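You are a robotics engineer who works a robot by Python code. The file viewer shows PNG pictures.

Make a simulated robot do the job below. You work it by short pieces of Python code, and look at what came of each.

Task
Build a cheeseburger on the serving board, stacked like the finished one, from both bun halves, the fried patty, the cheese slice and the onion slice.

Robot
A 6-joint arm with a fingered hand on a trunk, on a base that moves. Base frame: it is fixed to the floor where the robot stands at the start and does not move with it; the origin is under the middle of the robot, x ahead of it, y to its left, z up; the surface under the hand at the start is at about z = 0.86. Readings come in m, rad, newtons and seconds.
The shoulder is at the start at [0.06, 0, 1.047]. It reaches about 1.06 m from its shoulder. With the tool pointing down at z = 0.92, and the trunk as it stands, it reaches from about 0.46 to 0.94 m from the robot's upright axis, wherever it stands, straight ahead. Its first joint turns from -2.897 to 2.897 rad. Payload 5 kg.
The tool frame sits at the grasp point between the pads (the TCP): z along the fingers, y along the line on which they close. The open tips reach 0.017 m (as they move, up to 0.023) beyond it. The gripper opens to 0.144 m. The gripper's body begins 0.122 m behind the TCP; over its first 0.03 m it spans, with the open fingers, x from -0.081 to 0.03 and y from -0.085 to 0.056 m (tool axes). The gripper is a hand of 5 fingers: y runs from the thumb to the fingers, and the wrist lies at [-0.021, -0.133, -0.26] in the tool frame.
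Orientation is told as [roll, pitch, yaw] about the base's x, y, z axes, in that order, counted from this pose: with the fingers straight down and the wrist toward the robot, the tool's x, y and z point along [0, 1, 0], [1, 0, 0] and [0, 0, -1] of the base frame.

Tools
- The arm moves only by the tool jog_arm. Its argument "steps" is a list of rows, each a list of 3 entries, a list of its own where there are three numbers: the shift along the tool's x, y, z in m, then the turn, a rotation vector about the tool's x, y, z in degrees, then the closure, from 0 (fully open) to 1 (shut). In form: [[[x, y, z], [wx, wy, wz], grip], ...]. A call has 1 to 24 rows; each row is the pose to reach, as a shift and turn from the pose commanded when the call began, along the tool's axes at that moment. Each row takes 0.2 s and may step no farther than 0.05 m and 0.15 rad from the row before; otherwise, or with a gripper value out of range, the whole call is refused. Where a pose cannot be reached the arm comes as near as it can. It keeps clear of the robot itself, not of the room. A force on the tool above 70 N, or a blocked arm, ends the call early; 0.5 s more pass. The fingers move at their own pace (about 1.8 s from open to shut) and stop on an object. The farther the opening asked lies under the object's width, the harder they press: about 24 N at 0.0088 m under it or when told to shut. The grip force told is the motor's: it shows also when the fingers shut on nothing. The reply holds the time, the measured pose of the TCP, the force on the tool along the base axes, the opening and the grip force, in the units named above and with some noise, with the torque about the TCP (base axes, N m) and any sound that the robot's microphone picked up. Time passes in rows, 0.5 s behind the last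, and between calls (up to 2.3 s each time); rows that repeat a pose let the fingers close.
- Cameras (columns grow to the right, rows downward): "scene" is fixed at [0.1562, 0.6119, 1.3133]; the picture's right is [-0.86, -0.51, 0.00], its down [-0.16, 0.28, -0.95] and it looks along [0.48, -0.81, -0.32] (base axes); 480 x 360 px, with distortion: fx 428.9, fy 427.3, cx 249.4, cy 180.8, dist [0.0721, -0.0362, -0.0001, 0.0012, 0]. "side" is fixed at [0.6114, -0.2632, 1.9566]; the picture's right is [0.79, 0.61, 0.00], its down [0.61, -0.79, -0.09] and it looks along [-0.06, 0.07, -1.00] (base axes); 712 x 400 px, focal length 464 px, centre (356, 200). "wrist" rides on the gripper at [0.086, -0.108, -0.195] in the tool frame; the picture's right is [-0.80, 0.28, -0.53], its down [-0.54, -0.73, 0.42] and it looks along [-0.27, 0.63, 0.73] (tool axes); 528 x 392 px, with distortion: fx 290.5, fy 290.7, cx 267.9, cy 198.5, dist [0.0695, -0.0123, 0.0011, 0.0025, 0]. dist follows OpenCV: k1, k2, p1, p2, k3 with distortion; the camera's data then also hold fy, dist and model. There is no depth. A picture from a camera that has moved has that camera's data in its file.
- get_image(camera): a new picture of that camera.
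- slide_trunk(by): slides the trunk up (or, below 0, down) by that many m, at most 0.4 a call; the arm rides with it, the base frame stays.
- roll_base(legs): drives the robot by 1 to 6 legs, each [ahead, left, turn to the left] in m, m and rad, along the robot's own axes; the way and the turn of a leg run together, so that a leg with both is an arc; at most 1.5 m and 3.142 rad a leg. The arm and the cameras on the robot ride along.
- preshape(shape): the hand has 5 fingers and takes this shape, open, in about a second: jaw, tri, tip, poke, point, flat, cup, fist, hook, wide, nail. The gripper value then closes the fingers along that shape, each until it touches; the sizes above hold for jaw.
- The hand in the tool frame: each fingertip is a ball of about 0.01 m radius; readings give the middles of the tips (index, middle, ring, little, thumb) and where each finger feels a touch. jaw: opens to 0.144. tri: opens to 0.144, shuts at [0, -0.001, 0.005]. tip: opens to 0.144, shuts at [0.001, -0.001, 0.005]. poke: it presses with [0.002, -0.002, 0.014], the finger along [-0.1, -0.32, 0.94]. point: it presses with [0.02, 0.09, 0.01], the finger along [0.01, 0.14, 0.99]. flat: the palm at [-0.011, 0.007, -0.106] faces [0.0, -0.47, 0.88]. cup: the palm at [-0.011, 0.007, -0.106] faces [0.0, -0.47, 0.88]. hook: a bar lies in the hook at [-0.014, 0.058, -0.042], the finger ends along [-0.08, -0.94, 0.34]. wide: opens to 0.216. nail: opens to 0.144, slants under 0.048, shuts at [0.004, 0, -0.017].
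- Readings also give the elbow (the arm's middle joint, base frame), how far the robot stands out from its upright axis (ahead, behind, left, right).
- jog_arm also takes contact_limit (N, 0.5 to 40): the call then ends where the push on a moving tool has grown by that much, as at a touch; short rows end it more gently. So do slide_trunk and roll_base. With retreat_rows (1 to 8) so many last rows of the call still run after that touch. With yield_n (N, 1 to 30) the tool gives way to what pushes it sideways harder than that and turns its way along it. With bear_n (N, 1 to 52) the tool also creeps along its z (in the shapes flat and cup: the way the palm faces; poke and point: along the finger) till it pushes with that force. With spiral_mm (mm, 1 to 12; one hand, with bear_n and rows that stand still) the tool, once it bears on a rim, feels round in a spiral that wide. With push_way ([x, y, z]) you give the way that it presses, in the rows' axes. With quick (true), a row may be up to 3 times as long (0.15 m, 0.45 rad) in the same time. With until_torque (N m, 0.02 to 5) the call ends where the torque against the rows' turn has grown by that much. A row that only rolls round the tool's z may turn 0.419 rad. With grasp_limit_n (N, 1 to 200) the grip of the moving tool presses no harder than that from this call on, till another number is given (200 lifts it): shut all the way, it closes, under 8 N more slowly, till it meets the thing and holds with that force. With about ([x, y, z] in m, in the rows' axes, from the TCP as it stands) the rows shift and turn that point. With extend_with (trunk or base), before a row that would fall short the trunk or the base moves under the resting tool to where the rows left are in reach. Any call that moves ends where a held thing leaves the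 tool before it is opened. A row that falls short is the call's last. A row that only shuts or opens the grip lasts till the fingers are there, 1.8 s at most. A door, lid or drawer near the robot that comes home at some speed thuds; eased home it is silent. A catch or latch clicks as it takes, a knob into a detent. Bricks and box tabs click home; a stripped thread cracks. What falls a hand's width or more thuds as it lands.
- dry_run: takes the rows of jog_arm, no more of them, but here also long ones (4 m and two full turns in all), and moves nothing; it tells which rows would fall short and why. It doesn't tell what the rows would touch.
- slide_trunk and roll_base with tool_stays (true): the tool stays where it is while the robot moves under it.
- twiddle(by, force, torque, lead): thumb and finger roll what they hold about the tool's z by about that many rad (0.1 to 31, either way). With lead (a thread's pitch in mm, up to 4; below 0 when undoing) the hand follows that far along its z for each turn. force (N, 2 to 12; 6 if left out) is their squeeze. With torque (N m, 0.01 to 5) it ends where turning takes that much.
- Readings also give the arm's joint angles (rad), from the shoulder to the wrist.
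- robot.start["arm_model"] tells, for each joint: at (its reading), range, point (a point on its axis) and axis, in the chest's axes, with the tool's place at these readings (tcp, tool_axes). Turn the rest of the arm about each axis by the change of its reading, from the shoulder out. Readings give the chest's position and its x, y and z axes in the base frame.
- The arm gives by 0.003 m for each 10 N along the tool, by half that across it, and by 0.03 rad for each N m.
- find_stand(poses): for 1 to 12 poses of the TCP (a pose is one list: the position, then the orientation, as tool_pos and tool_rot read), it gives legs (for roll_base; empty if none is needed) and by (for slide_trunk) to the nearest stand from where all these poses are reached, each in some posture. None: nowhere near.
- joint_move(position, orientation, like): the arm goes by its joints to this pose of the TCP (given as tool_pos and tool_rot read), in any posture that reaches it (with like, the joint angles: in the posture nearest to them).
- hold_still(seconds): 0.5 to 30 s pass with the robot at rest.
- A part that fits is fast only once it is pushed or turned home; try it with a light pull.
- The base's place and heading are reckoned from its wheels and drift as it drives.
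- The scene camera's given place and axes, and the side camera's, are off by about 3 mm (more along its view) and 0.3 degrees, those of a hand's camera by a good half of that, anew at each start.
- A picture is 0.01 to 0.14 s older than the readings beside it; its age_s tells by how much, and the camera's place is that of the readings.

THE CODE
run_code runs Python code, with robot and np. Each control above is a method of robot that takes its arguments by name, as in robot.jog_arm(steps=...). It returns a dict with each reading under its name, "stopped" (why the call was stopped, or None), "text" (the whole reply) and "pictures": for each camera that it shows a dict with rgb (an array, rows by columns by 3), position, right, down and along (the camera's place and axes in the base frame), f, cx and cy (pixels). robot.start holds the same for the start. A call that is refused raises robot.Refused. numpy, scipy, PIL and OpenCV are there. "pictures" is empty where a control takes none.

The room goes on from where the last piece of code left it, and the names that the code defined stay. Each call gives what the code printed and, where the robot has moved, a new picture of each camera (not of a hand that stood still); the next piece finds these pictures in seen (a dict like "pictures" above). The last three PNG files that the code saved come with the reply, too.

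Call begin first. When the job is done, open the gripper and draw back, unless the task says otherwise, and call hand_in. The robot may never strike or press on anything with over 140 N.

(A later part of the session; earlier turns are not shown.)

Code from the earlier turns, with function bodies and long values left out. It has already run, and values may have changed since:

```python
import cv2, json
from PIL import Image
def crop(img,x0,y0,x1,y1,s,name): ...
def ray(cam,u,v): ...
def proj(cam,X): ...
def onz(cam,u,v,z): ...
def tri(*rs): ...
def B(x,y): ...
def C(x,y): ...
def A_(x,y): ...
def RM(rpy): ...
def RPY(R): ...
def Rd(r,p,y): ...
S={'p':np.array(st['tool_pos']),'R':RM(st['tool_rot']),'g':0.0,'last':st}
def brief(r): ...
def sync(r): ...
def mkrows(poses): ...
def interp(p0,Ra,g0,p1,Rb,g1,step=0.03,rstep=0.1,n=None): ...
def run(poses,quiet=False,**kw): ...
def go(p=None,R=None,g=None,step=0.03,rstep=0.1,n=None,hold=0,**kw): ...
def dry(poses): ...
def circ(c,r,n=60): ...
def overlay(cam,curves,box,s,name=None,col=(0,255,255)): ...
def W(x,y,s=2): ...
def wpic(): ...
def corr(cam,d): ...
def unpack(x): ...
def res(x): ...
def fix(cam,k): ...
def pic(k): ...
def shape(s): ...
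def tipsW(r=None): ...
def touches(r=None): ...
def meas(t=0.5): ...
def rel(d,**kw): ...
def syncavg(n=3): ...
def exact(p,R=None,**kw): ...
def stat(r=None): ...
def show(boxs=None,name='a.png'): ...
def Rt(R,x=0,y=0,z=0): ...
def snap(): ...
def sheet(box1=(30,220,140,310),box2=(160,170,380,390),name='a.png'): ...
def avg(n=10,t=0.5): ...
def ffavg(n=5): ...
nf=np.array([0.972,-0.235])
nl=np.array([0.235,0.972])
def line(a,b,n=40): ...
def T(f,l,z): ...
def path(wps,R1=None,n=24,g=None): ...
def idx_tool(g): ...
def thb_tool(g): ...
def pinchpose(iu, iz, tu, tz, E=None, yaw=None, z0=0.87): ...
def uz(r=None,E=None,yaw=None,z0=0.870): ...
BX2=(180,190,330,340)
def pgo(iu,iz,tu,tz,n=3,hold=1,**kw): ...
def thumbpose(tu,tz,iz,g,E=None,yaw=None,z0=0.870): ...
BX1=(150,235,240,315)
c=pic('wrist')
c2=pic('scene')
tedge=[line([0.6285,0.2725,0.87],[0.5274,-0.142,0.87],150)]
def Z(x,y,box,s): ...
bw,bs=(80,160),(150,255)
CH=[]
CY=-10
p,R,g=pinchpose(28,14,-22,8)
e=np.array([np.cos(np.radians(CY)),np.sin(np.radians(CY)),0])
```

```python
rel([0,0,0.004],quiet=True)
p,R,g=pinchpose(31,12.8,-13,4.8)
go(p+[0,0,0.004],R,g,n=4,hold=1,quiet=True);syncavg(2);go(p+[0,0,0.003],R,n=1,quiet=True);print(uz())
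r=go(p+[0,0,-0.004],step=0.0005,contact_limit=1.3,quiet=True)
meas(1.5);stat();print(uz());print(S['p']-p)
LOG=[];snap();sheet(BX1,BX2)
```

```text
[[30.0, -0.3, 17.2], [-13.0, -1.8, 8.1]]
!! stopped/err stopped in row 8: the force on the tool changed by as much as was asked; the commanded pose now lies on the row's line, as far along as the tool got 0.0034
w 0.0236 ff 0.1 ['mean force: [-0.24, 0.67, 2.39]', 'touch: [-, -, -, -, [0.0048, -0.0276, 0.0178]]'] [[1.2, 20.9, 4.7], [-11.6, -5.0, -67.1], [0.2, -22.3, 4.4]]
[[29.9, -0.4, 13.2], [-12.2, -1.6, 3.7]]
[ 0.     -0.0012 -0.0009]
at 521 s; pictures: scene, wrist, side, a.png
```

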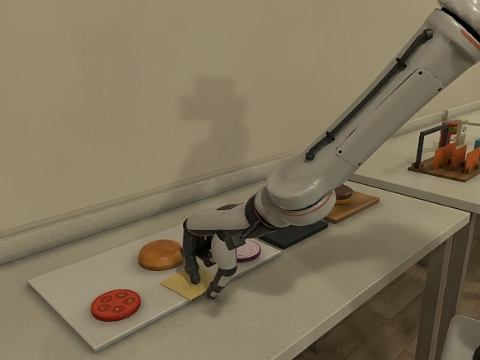

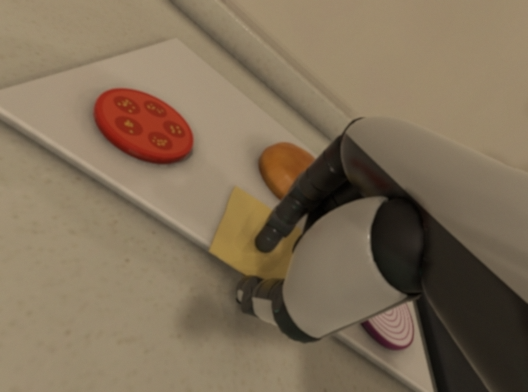

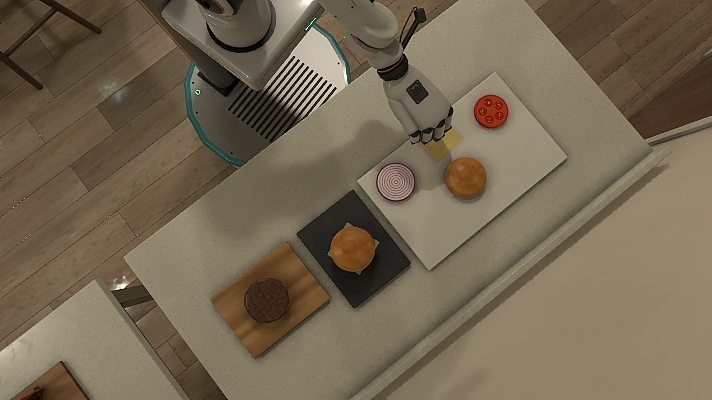

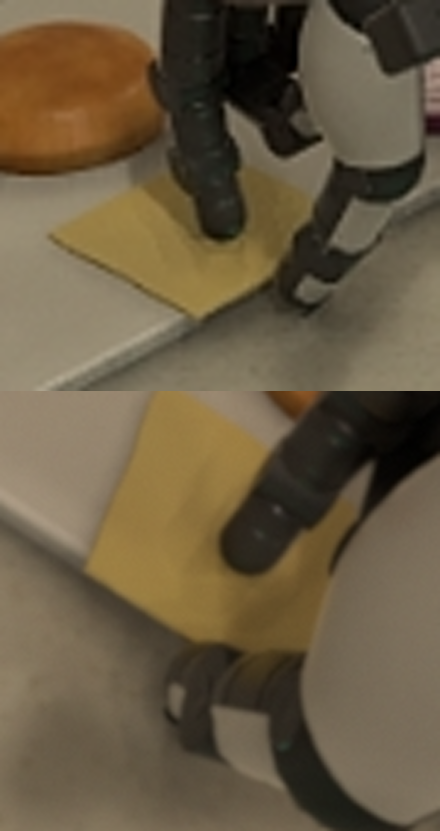

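```python
LOG=[]
def pstep(iu,iz,tu,tz):
    r=pgo(iu,iz,tu,tz,n=1,hold=3);return r
pstep(30,12.2,-9.5,4.8)
pstep(28.5,12.2,-7.3,6.8)
pstep(27.3,12.2,-5.3,10)
sheet(BX1,BX2)
```

```text
0.872 [[29.7, -0.8, 14.2], [-8.8, 0.4, 5.5]] 0.0197 0.0 [-1.0, 1.1, -0.4] ['mean force: [-0.06, 0.23, -0.01]']
0.9 [[28.3, 0.3, 10.6], [-6.3, -0.6, 6.2]] 0.0162 0.1 [0.8, -0.2, 0.2] ['mean force: [-0.09, -0.15, 0.32]']
0.924 [[26.3, 2.1, 11.9], [-4.1, 0.4, 9.6]] 0.0126 0.0 [0.0, -0.5, 1.4] ['mean force: [0.42, -0.24, 0.36]']
at 524 s; pictures: scene, wrist, side, a.png
```

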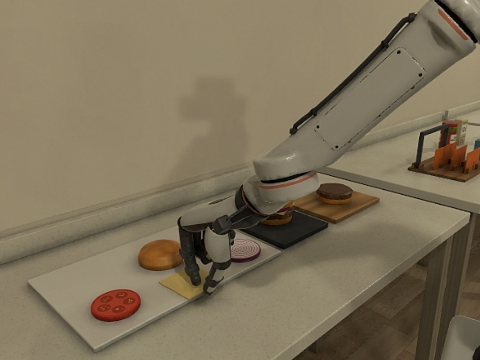

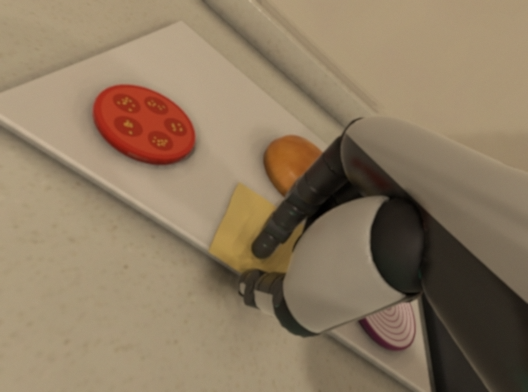

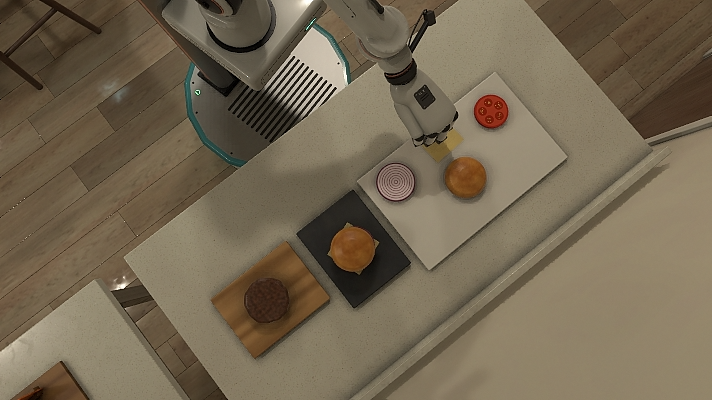

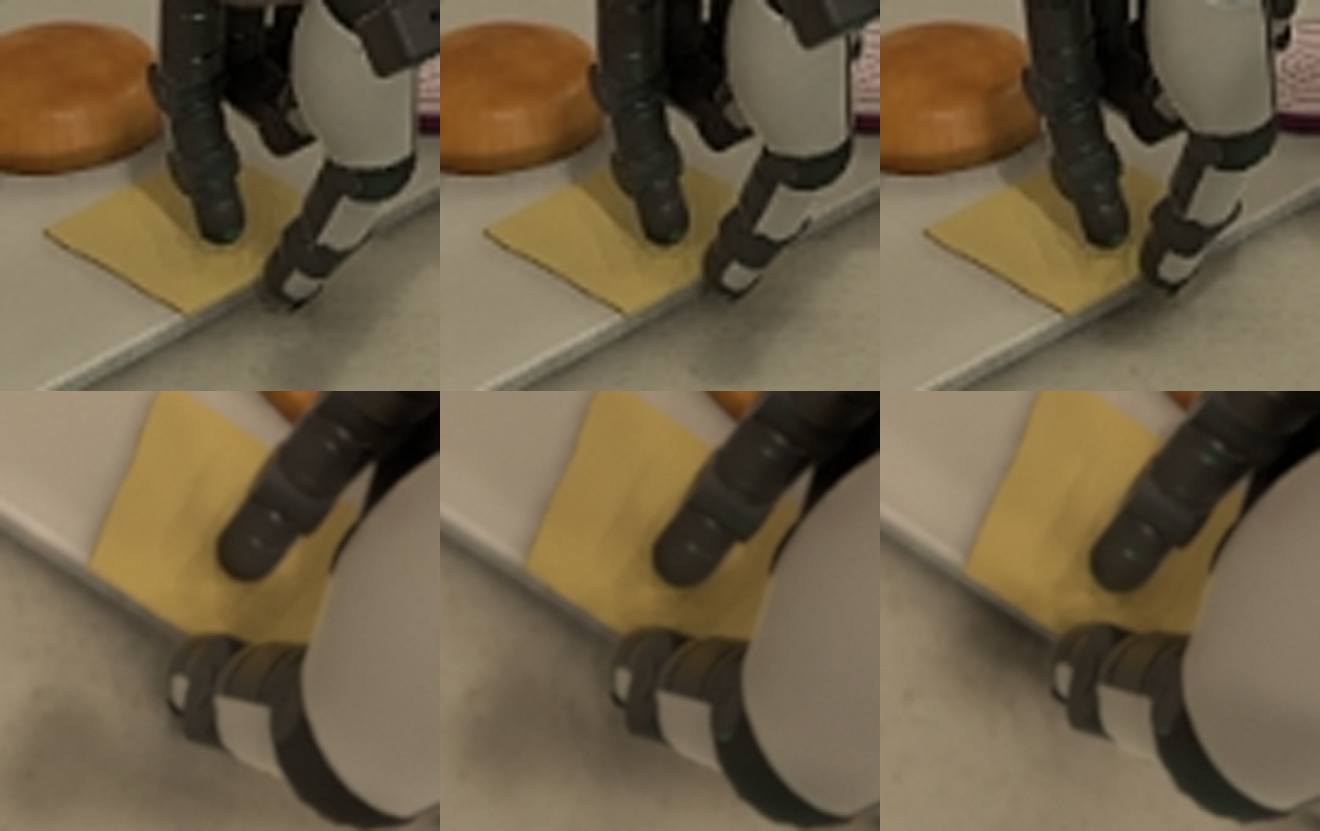

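```python
def avgpic(k,n=4):
    cs=[pic(k) for _ in range(n)];c=dict(cs[-1]);c['rgb']=np.mean([x['rgb'] for x in cs],0).astype(np.uint8);return c
def zoom(name='a.png'):
    c=avgpic('wrist');c2=avgpic('scene')
    u,v=proj(c2,S['p'])[0].astype(int)
    a=overlay(c,[],(200,215,300,315),8);b=overlay(c2,[],(u-30,v-22,u+20,v+28),16)
    im=np.hstack([a,b]).astype(float);im=np.clip((im-20)*1.6,0,255).astype(np.uint8)
    Image.fromarray(im).save(name)
zoom()
```

```text
at 524 s; pictures: a.png
```

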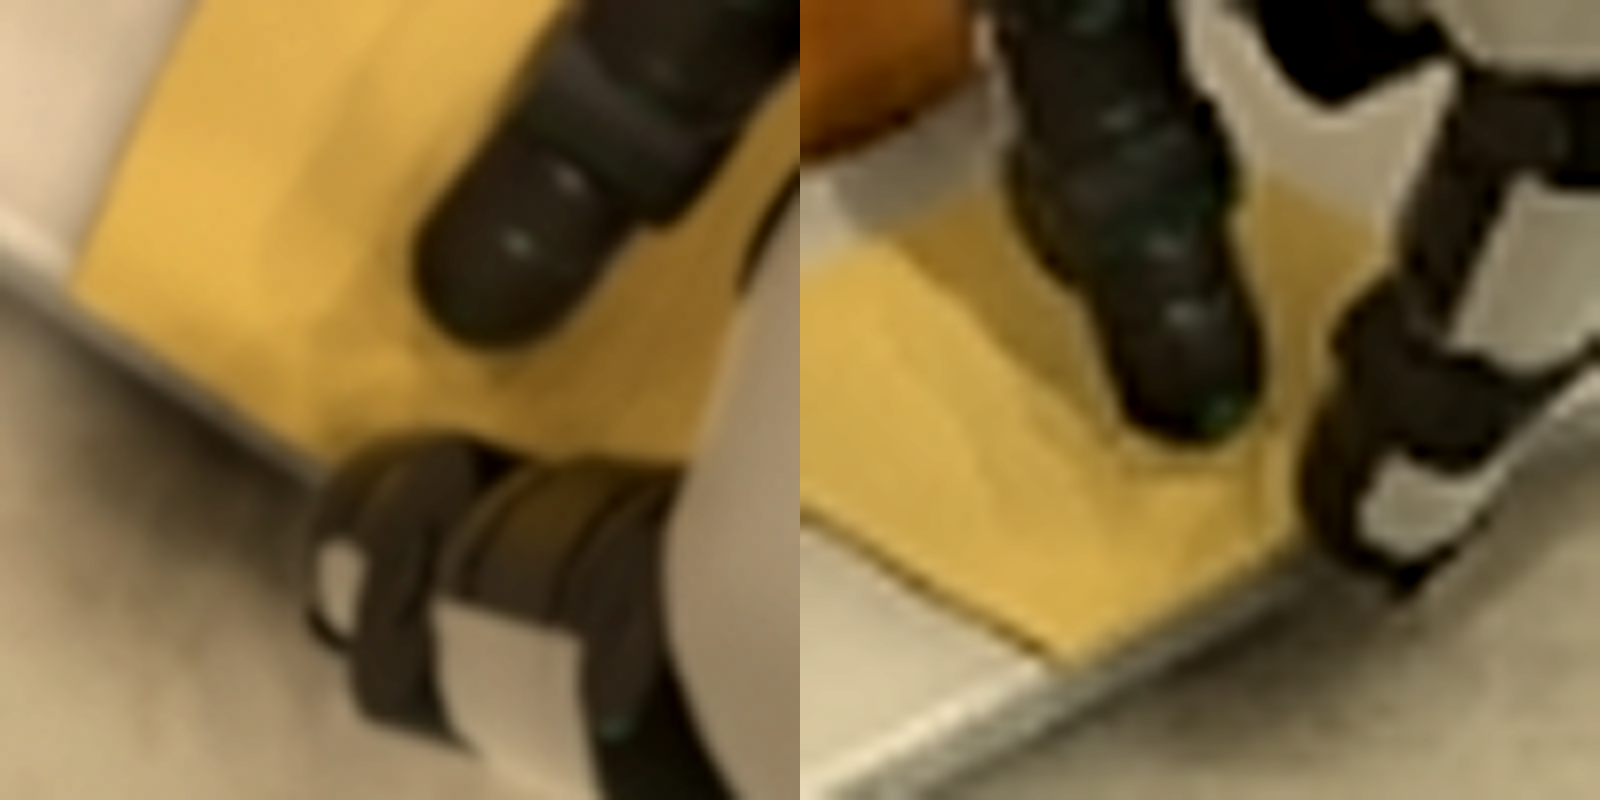

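```python
rel([0,0,0.03],quiet=True)
go([0.58,0.10,1.0],Rd(0,0,0),quiet=True)
pv=np.array([0.50,0.27,1.13]);Rv=Rd(0,0,42)
dry([([0.56,0.2,1.1],Rd(0,0,20)),(pv,Rv)])
```

```text
every row is in reach
fingertips at the last pose, as now bent (base frame): [[0.511, 0.281, 1.126], [0.505, 0.257, 1.199], [0.517, 0.236, 1.21], [0.527, 0.222, 1.22], [0.488, 0.258, 1.128]]
at 526 s; pictures: scene, wrist, side
```

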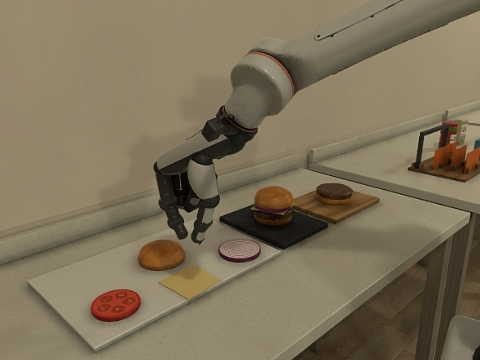

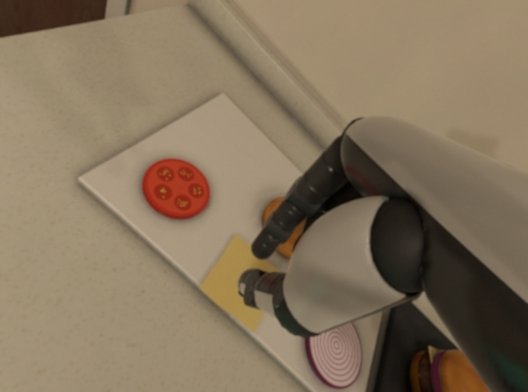

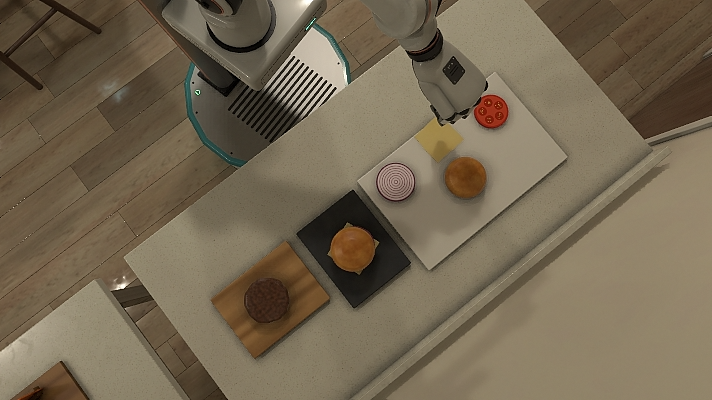

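```python
go([0.56,0.2,1.1],Rd(0,0,20),quiet=True);go(pv,Rv)
rows=[]
for shp,gs in [('tip',[0.7,0.85,0.98]),('nail',[0.68,0.85,0.98])]:
    shape(shp);ims=[]
    for g in gs:
        r=go(g=g,n=1,hold=3,quiet=True);print(shp,g,end=' ');stat()
        a=avgpic('scene',2);u,v=proj(a,S['p']+[0,0,0.025])[0].astype(int)
        im=overlay(a,[tipsW()[[0,4]]],(u-55,v-45,u+55,v+45),5)
        ims.append(np.clip(im.astype(float)*1.6,0,255).astype(np.uint8))
    rows.append(np.hstack(ims))
Image.fromarray(np.vstack(rows)).save('a.png')
go(g=0.68,n=1,hold=1,quiet=True)
```

```text
t 528.7 pos [0.5006, 0.2708, 1.1315] rpy [-0.2 -0.3 41.6] F [0.7, -0.4, 0.4] w 0.0127 ff 0.2 stop None
tip 0.7 w 0.0421 ff 0.1 ['mean force: [0.22, -0.16, 0.16]'] [[1.1, 31.8, 6.3], [-11.6, -5.0, -67.1], [-0.2, -33.1, 4.5]]
tip 0.85 w 0.0228 ff 0.0 ['mean force: [-0.06, -0.14, 0.2]'] [[0.7, 19.6, 5.5], [-11.6, -5.0, -67.1], [0.5, -22.9, 4.0]]
tip 0.98 w 0.0019 ff 0.1 ['mean force: [0.08, 0.0, 0.07]'] [[2.9, 11.1, 6.6], [-11.6, -5.0, -67.1], [-0.1, -12.7, 4.0]]
nail 0.68 w 0.0437 ff 0.1 ['mean force: [0.01, -0.15, 0.21]'] [[1.8, 33.3, -16.1], [-11.6, -5.0, -67.1], [1.8, -35.0, -17.2]]
nail 0.85 w 0.0234 ff 0.2 ['mean force: [0.04, 0.12, 0.16]'] [[4.2, 21.8, -15.8], [-12.1, -6.1, -67.0], [3.0, -23.2, -18.2]]
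nail 0.98 w 0.0043 ff 0.2 ['mean force: [0.07, 0.11, -0.18]'] [[5.5, 11.9, -15.9], [-12.1, -6.1, -67.0], [3.5, -13.0, -17.8]]
at 543 s; pictures: scene, wrist, side, a.png
```

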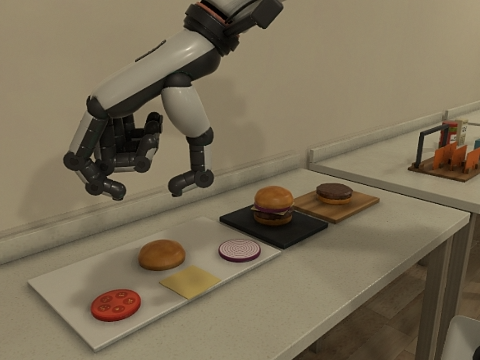

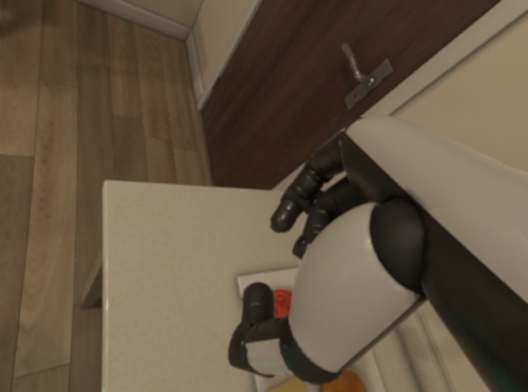

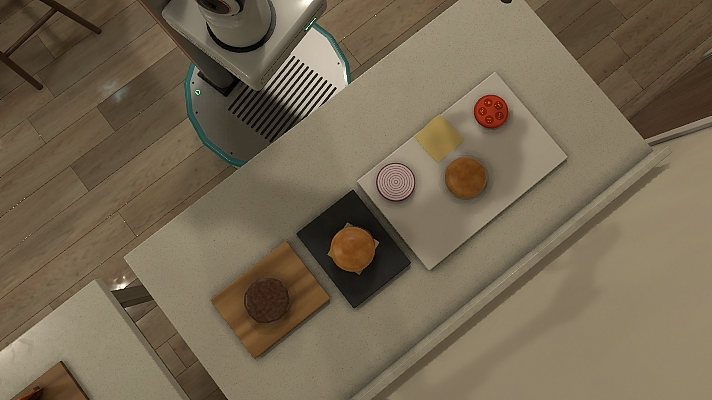

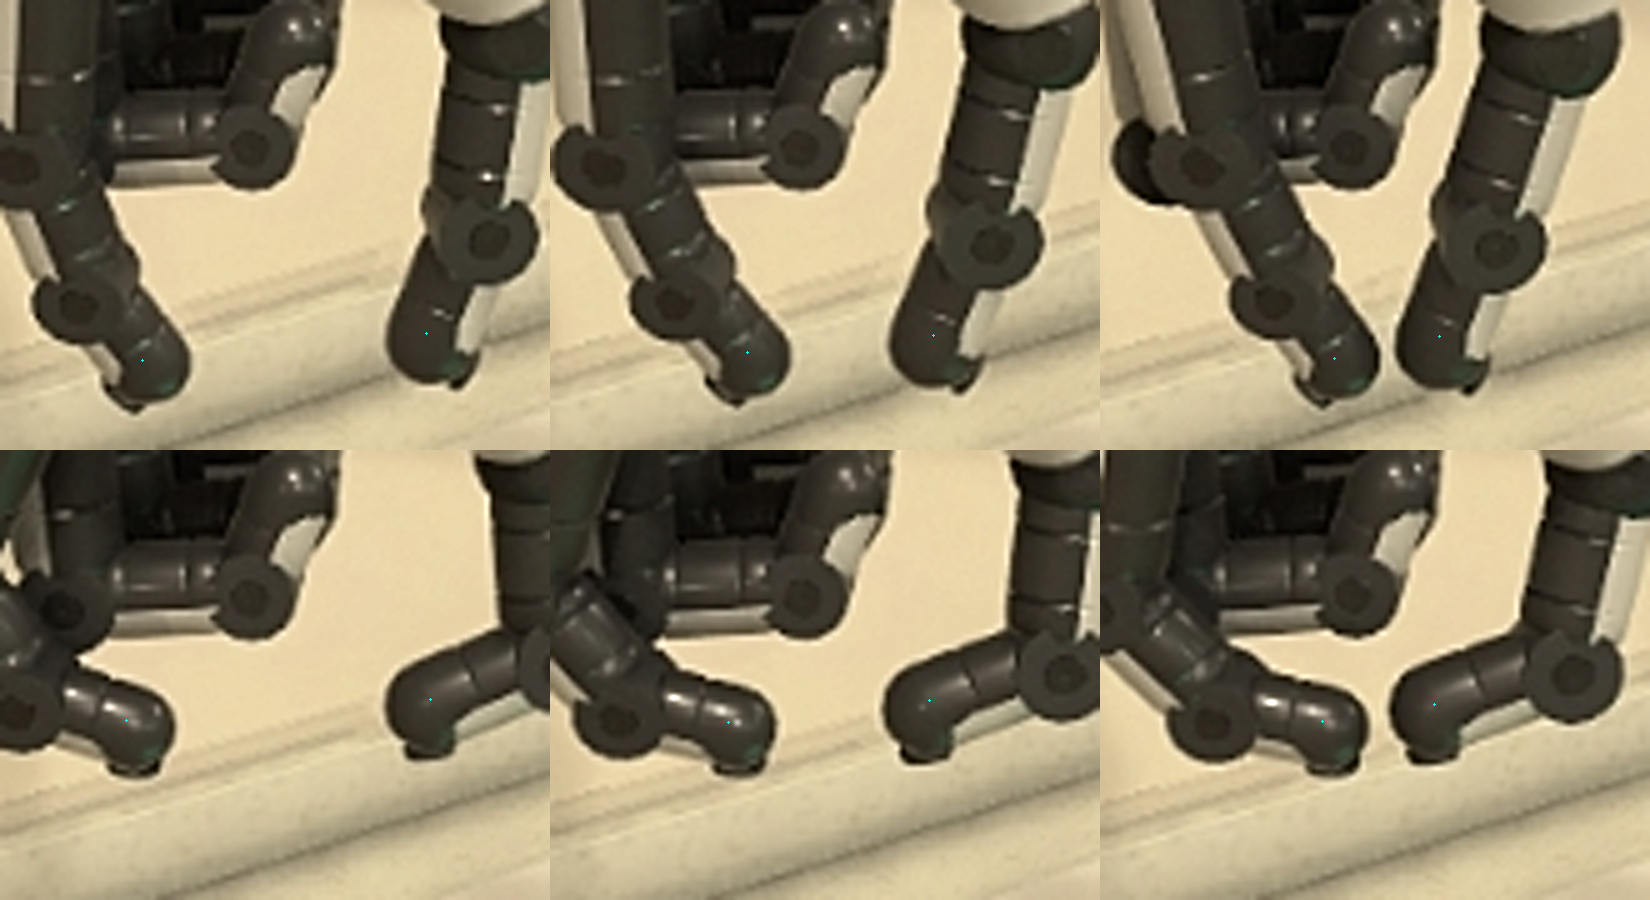

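```python
shape('tip')
go([0.56,0.15,1.06],Rd(0,0,15),g=0.3,quiet=True)
go([0.575,0.0,0.96],Rd(0,0,-14),quiet=True)
meas()
def cheese_corners(c,z=0.8715,guess=None):
    im=c['rgb'].astype(float);r_,g_,b_=im[...,0],im[...,1],im[...,2]
    m=((g_-b_)/(r_+1)>0.30)&(g_/(r_+1)>0.76)&(r_>70)
    m=cv2.morphologyEx(m.astype(np.uint8),cv2.MORPH_OPEN,np.ones((2,2),np.uint8))
    n,lab,stt,cen=cv2.connectedComponentsWithStats(m)
    k=1+np.argmax(stt[1:,4]) if guess is None else 1+np.argmin(np.linalg.norm(cen[1:]-proj(c,guess)[0],axis=1)+1e3*(stt[1:,4]<80))
    cnt=max(cv2.findContours((lab==k).astype(np.uint8),cv2.RETR_EXTERNAL,cv2.CHAIN_APPROX_NONE)[0],key=len)[:,0]
    Pw=np.array([onz(c,u-.5,v-.5,z)[:2] for u,v in cnt])
    rect=cv2.minAreaRect((Pw*1000).astype(np.float32));return Pw,rect
def trayuv(q): return np.c_[(np.atleast_2d(q)[:,:2]-[0.6285,0.2725])@nf,(np.atleast_2d(q)[:,:2]-[0.6285,0.2725])@nl]
c=pic('wrist');Pw,rect=cheese_corners(c);print(rect)
tu=trayuv(Pw);l0=tu[:,1].mean();print('lat',tu[:,1].min(),tu[:,1].max())
for dl in (-0.03,-0.015,0,0.015,0.03):
    s=abs(tu[:,1]-l0-dl)<0.002;print(round(l0+dl,4),tu[s,0].min().round(4),tu[s,0].max().round(4))
overlay(c,[np.c_[Pw[::4],np.full(len(Pw[::4]),0.8715)]]+tedge,(80,110,290,310),5,'a.png');
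```

```text
((617.95556640625, 56.9040412902832), (85.01395416259766, 87.06392669677734), 80.27808380126953)
lat -0.2546495955817683 -0.16767592586826596
-0.241 0.0009 0.0848
-0.226 0.0 0.0834
-0.211 -0.002 0.0832
-0.196 -0.0038 0.0829
-0.181 -0.003 0.0819
at 548 s; pictures: scene, wrist, side, a.png
```

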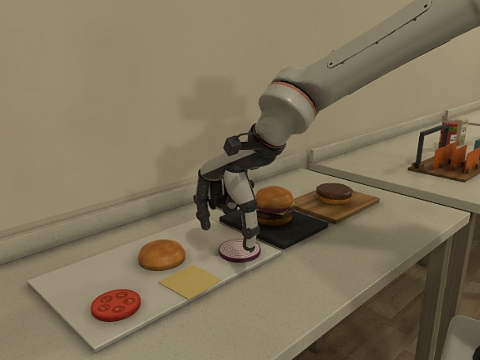

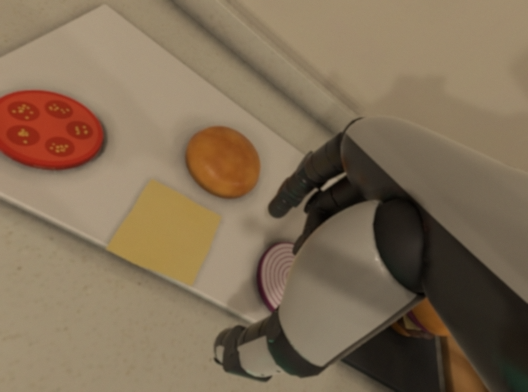

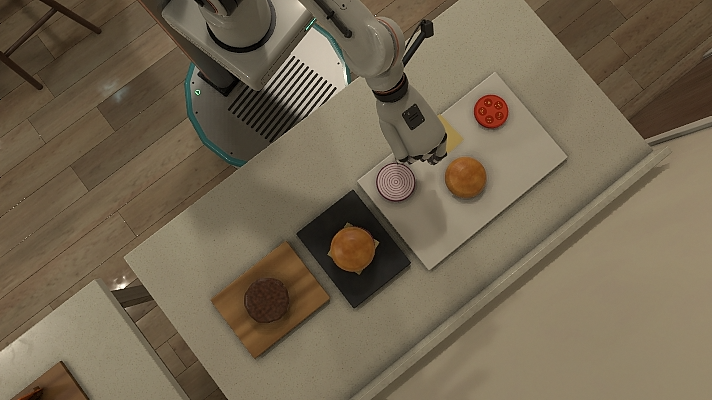

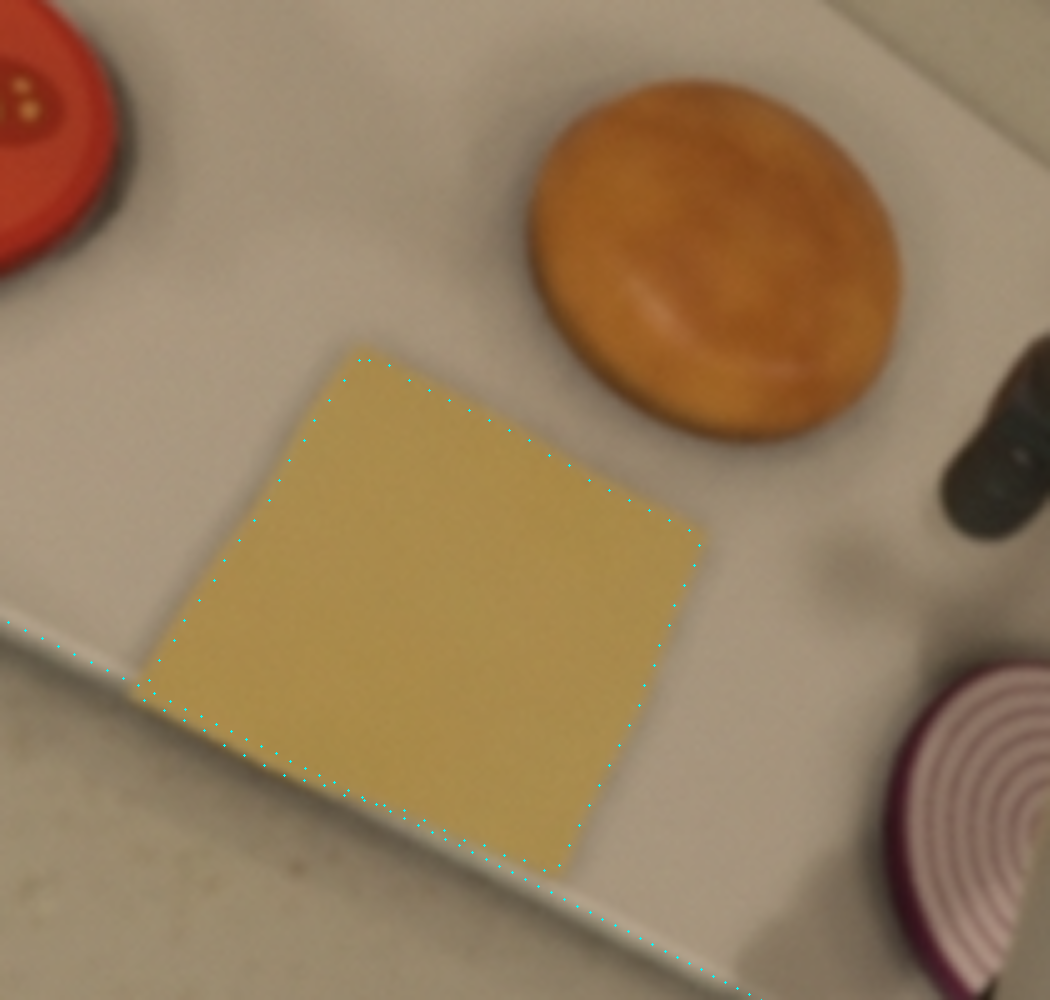

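```python
def TN(u,l): return np.array([0.6285,0.2725])+u*nf+l*nl
CE=TN(0,-0.2105);CY=-13.6
e=np.array([*nf,0])
p,R,g=pinchpose(92,12,-30,6.5);print(g,np.degrees(RPY(R)))
go(p+[0,0,0.06],R,g=g,quiet=True)
exact(p+[0,0,0.012],R,step=0.015);print(uz())
LOG=[];snap()
r=go(p+[0,0,-0.004],step=0.0008,contact_limit=1.3,quiet=True);meas();stat();print(uz());snap()
rel([0,0,0.0006],quiet=True)
rel(-e*0.011,n=8,quiet=True);meas();stat();print(uz());snap()
sheet((140,230,250,320),(190,170,340,340))
```

```text
0.3033061633169195 [  0.      -3.5195 -13.6   ]
t 552.9 pos [0.6091, 0.0611, 0.8954] rpy [  0.1  -3.4 -13.9] F [0.3, -0.3, 0.4] w 0.1 ff 0.0 stop None
[[91.2, -0.7, 23.5], [-31.2, -0.0, 17.7]]
!! stopped/err stopped in row 19: the force on the tool changed by as much as was asked; the commanded pose now lies on the row's line, as far along as the tool got 0.0032
w 0.1009 ff 0.1 ['mean force: [-0.03, 0.4, 0.92]', 'touch: [[0.004, 0.0657, 0.0158], -, -, -, -]'] [[-0.9, 59.2, 5.8], [-13.0, -5.8, -67.1], [-0.8, -62.4, 4.0]]
[[90.7, -0.5, 10.7], [-30.8, 0.0, 5.5]]
w 0.1039 ff 0.1 ['mean force: [0.8, 0.73, 1.3]'] [[-0.1, 59.8, 6.7], [-13.0, -5.8, -67.1], [-0.8, -62.4, 4.0]]
[[79.8, 0.9, 11.1], [-42.3, -0.1, 5.9]]
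at 561 s; pictures: scene, wrist, side, a.png
```

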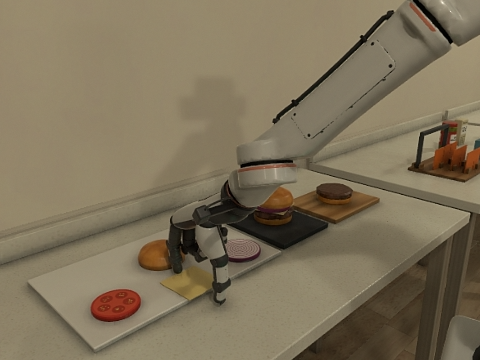

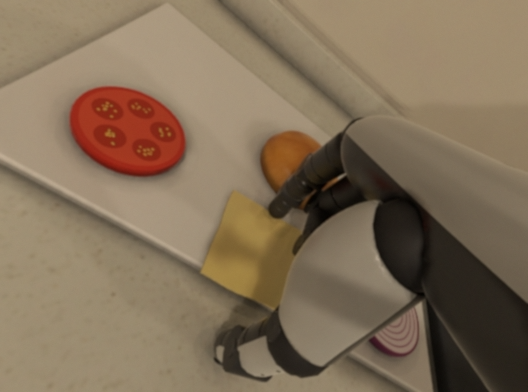

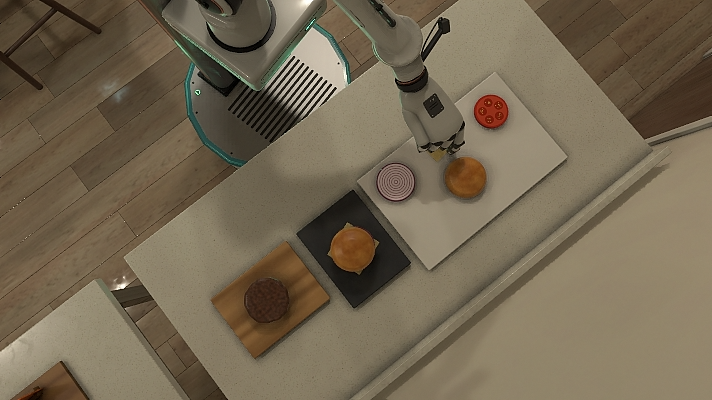

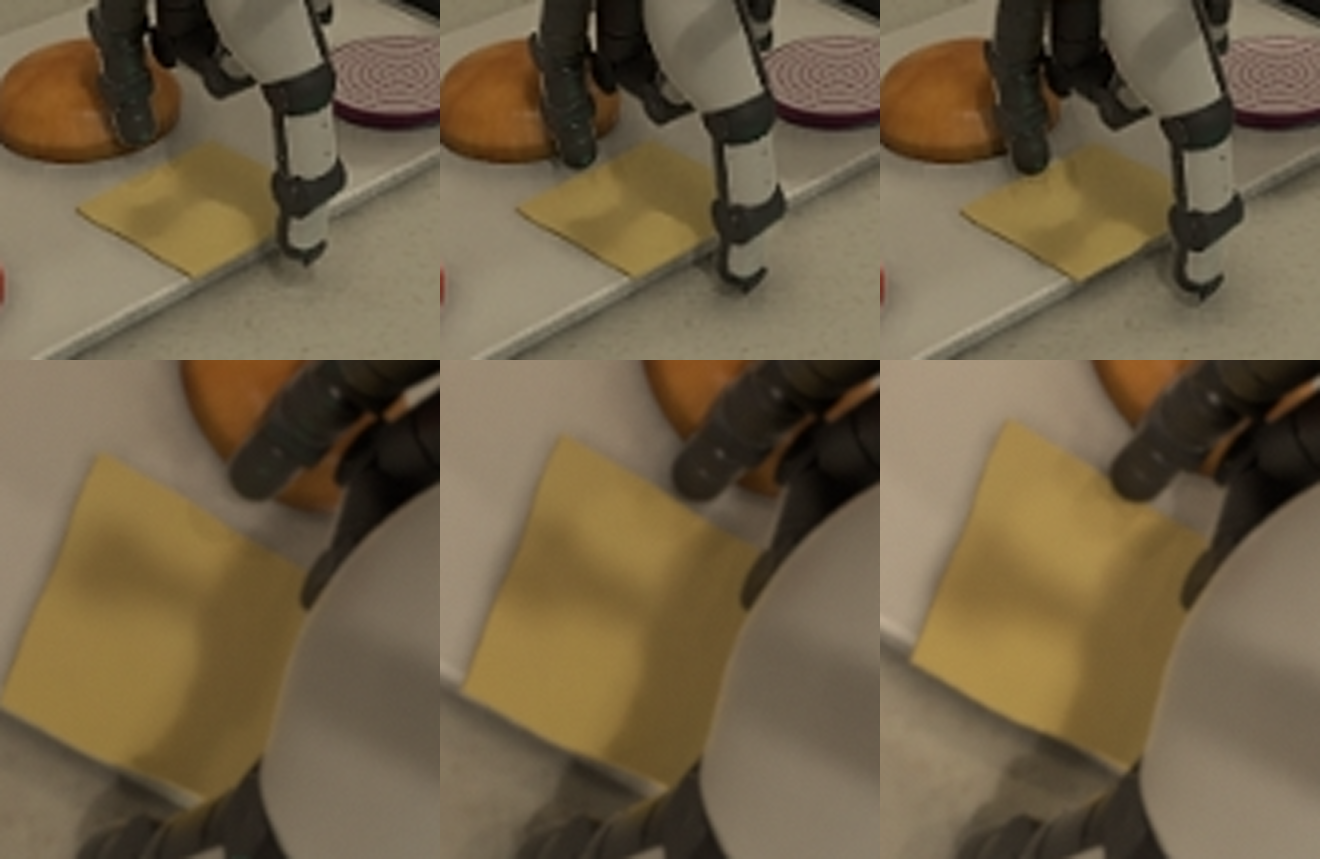

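```python
LOG=[]
rel(-e*0.007,n=6,quiet=True);meas();stat();print(uz());snap()
rel(e*0.002+[0,0,0.02],n=4,quiet=True);snap()
sheet((140,230,250,320),(190,170,340,340))
def cheese_report():
    go([0.575,0.0,0.96],Rd(0,0,-14),quiet=True);meas()
    c=pic('wrist');Pw,rect=cheese_corners(c);print(rect)
    tu=trayuv(Pw);l0=(tu[:,1].min()+tu[:,1].max())/2;print('lat',tu[:,1].min(),tu[:,1].max())
    for dl in (-0.03,-0.015,0,0.015,0.03):
        s=abs(tu[:,1]-l0-dl)<0.002;print(round(l0+dl,4),tu[s,0].min().round(4),tu[s,0].max().round(4))
    overlay(c,[np.c_[Pw[::4],np.full(len(Pw[::4]),0.8715)]]+tedge,(80,110,290,310),4,'b.png')
rel([0,0,0.03],quiet=True);cheese_report()
```

```text
w 0.0983 ff 0.1 ['mean force: [0.57, -0.37, 0.66]'] [[0.1, 59.2, 5.1], [-13.0, -5.8, -67.1], [-0.8, -62.4, 4.0]]
[[73.3, 1.2, 12.6], [-48.1, 0.3, 6.3]]
((613.0866088867188, 58.301551818847656), (84.81737518310547, 86.72239685058594), 80.46589660644531)
lat -0.25428374896170647 -0.1671958068551268
-0.2407 -0.0052 0.0793
-0.2257 -0.0058 0.0782
-0.2107 -0.0076 0.0777
-0.1957 -0.0088 0.0776
-0.1807 -0.0085 0.0766
at 566 s; pictures: scene, wrist, side, a.png, b.png
```

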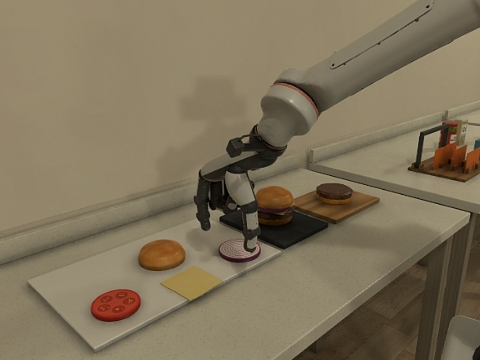

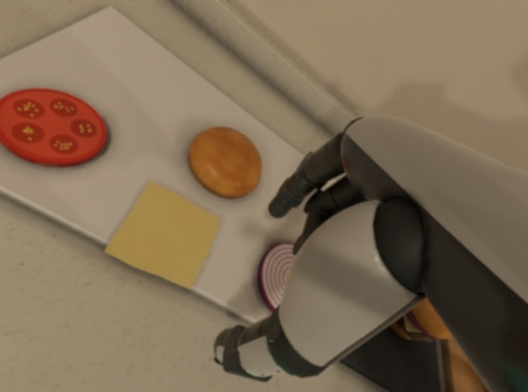

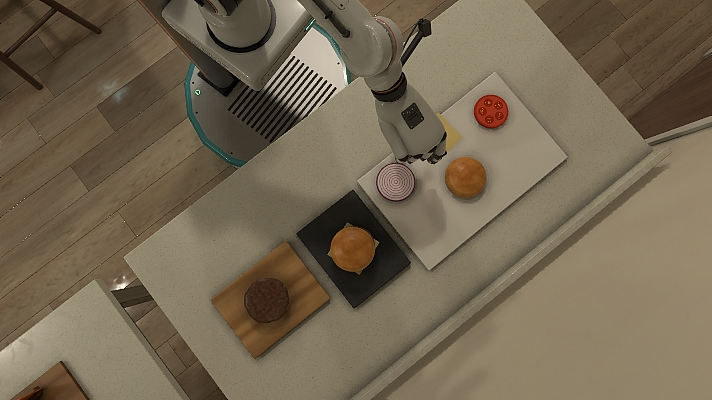

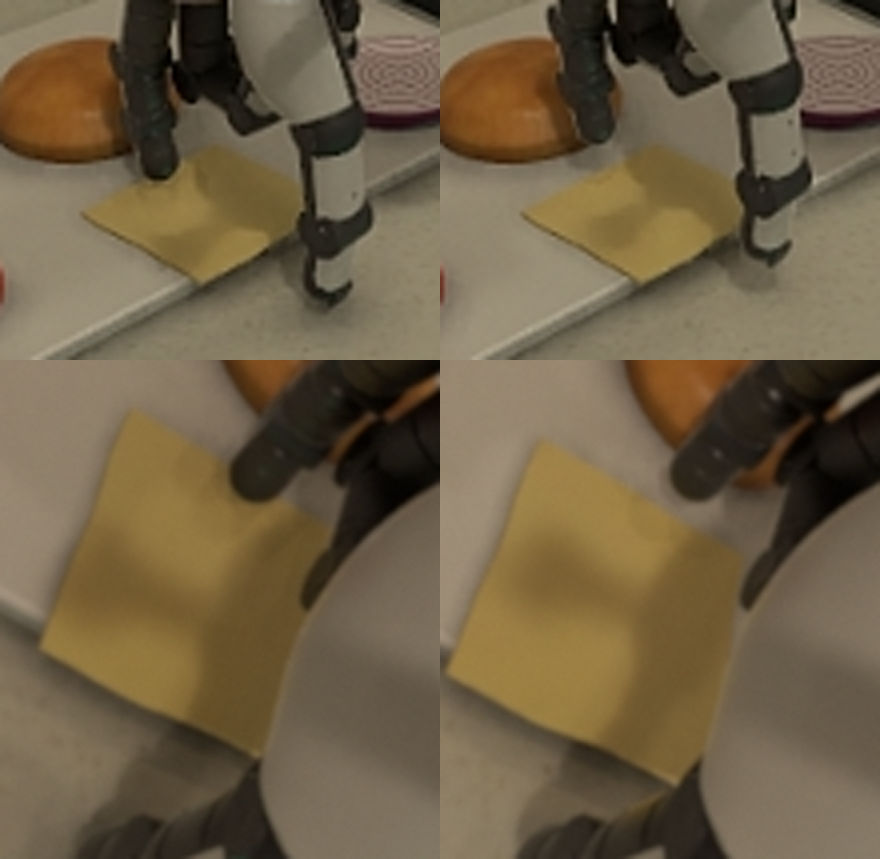

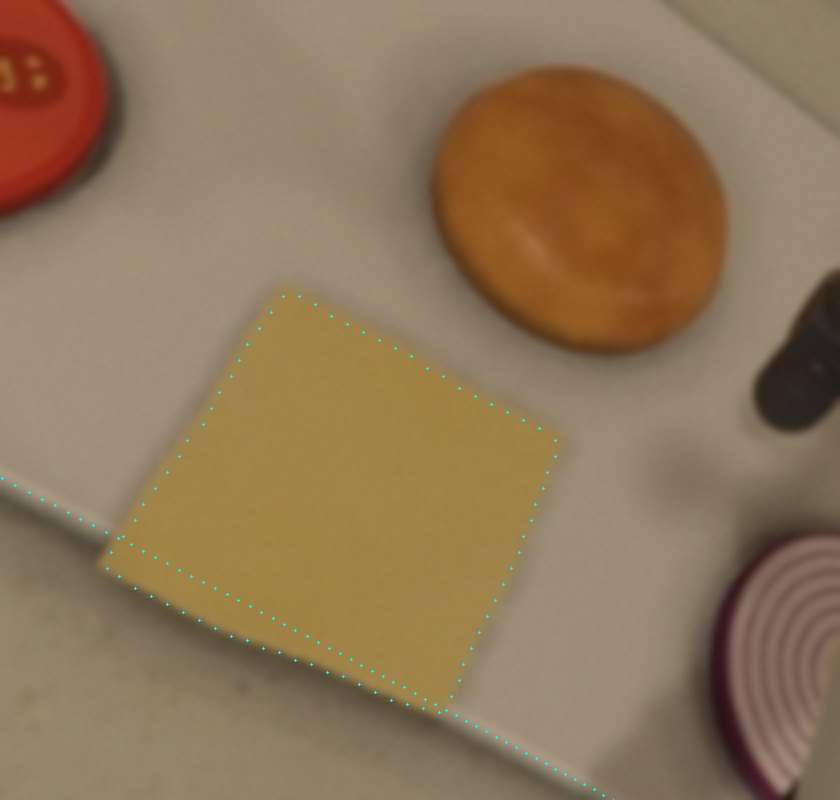

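```python
CE=TN(-0.008,-0.2095);CY=-12
e=np.array([np.cos(np.radians(CY)),np.sin(np.radians(CY)),0])
p,R,g=pinchpose(30,12.5,-13,5.5)
go(p+[0,0,0.04],R,g=g,quiet=True)
exact(p+[0,0,0.004],R,step=0.015);print(uz())
r=go(p+[0,0,-0.005],step=0.0005,contact_limit=2,quiet=True)
meas(1.5);stat();print(uz(),S['p']-p)
DZ=(S['p']-p)[2]*1000
zoom()
```

```text
t 571.0 pos [0.5807, 0.07, 0.887] rpy [  0.2 -12.1 -11.7] F [0.8, 0.5, -0.3] w 0.0225 ff 0.1 stop None
[[29.3, 2.4, 15.5], [-11.0, 1.5, 8.7]]
!! stopped/err stopped in row 11: the force on the tool changed by as much as was asked; the commanded pose now lies on the row's line, as far along as the tool got 0.0056
w 0.0228 ff 0.1 ['mean force: [-0.01, -0.18, 0.0]'] [[0.4, 21.0, 5.9], [-12.2, -5.6, -67.2], [-0.5, -22.8, 4.0]]
[[29.0, 1.1, 12.8], [-14.2, -0.0, 5.5]] [-0.0004  0.0012  0.0004]
at 575 s; pictures: scene, wrist, side, a.png
```

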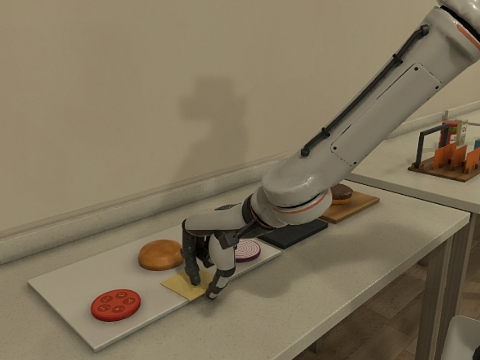

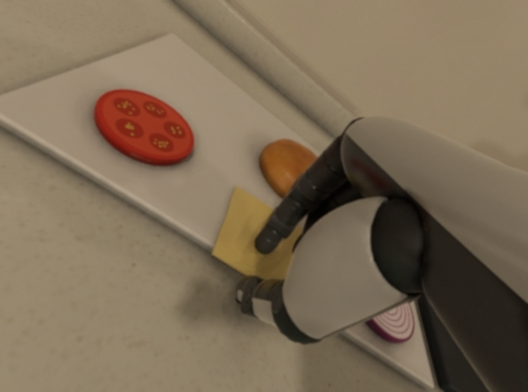

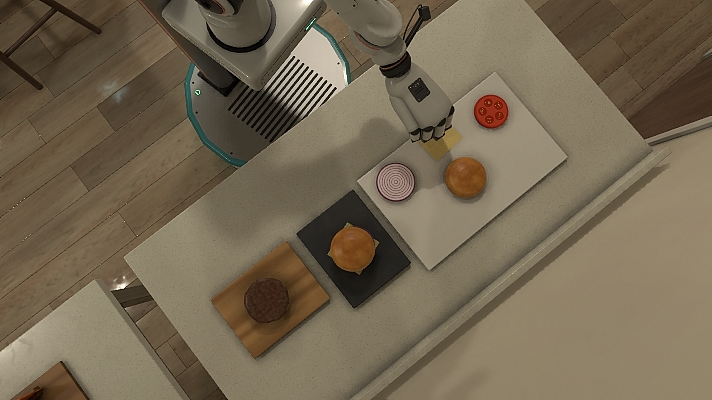

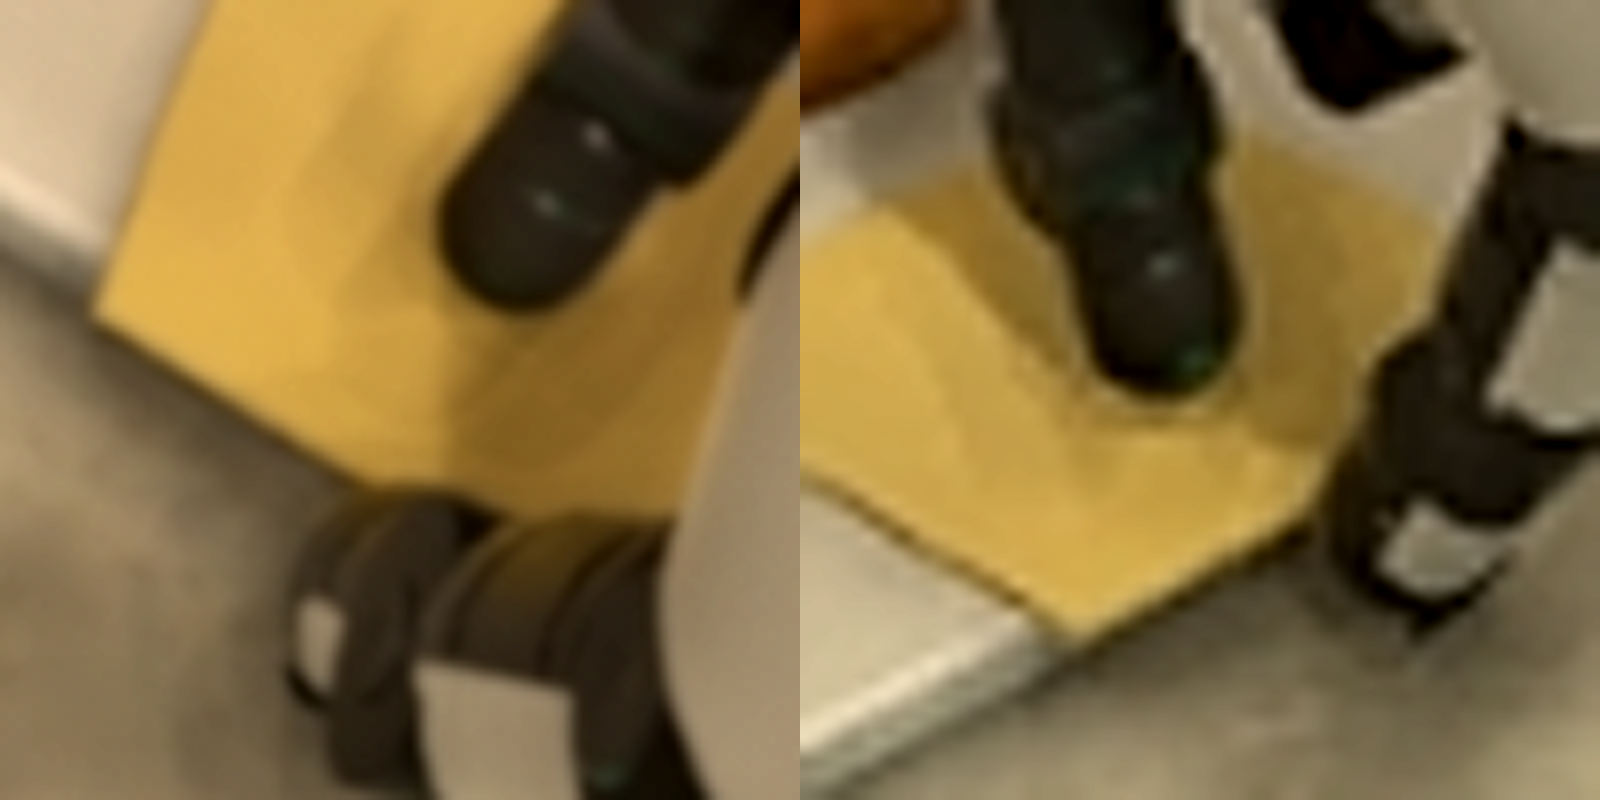

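```python
def press(F=2.0,maxn=8,dz=0.0005):
    tot=0
    for i in range(maxn):
        f=S['last'].get('mean force',[0,0,0])[2]
        if f>F-0.3 and f<F+1.2: break
        d=-dz if f<F else dz
        rel([0,0,d],n=1,hold=5,quiet=True);tot+=d
        print('   press',round(tot*1000,1),S['last']['mean force'],uz(),[t for t in touches() if 'touch' in t])
    return tot*1000
DZ+=press(2.0);print(DZ)
zoom()
```

```text
press -0.5 [-0.17, -0.3, 0.53] [[31.8, 1.0, 12.4], [-11.4, -0.1, 5.1]] []
   press -1.0 [-0.12, 0.17, 1.79] [[31.9, 0.3, 12.8], [-11.7, -0.7, 5.7]] []
-0.5759038379643524
at 578 s; pictures: scene, wrist, side, a.png
```

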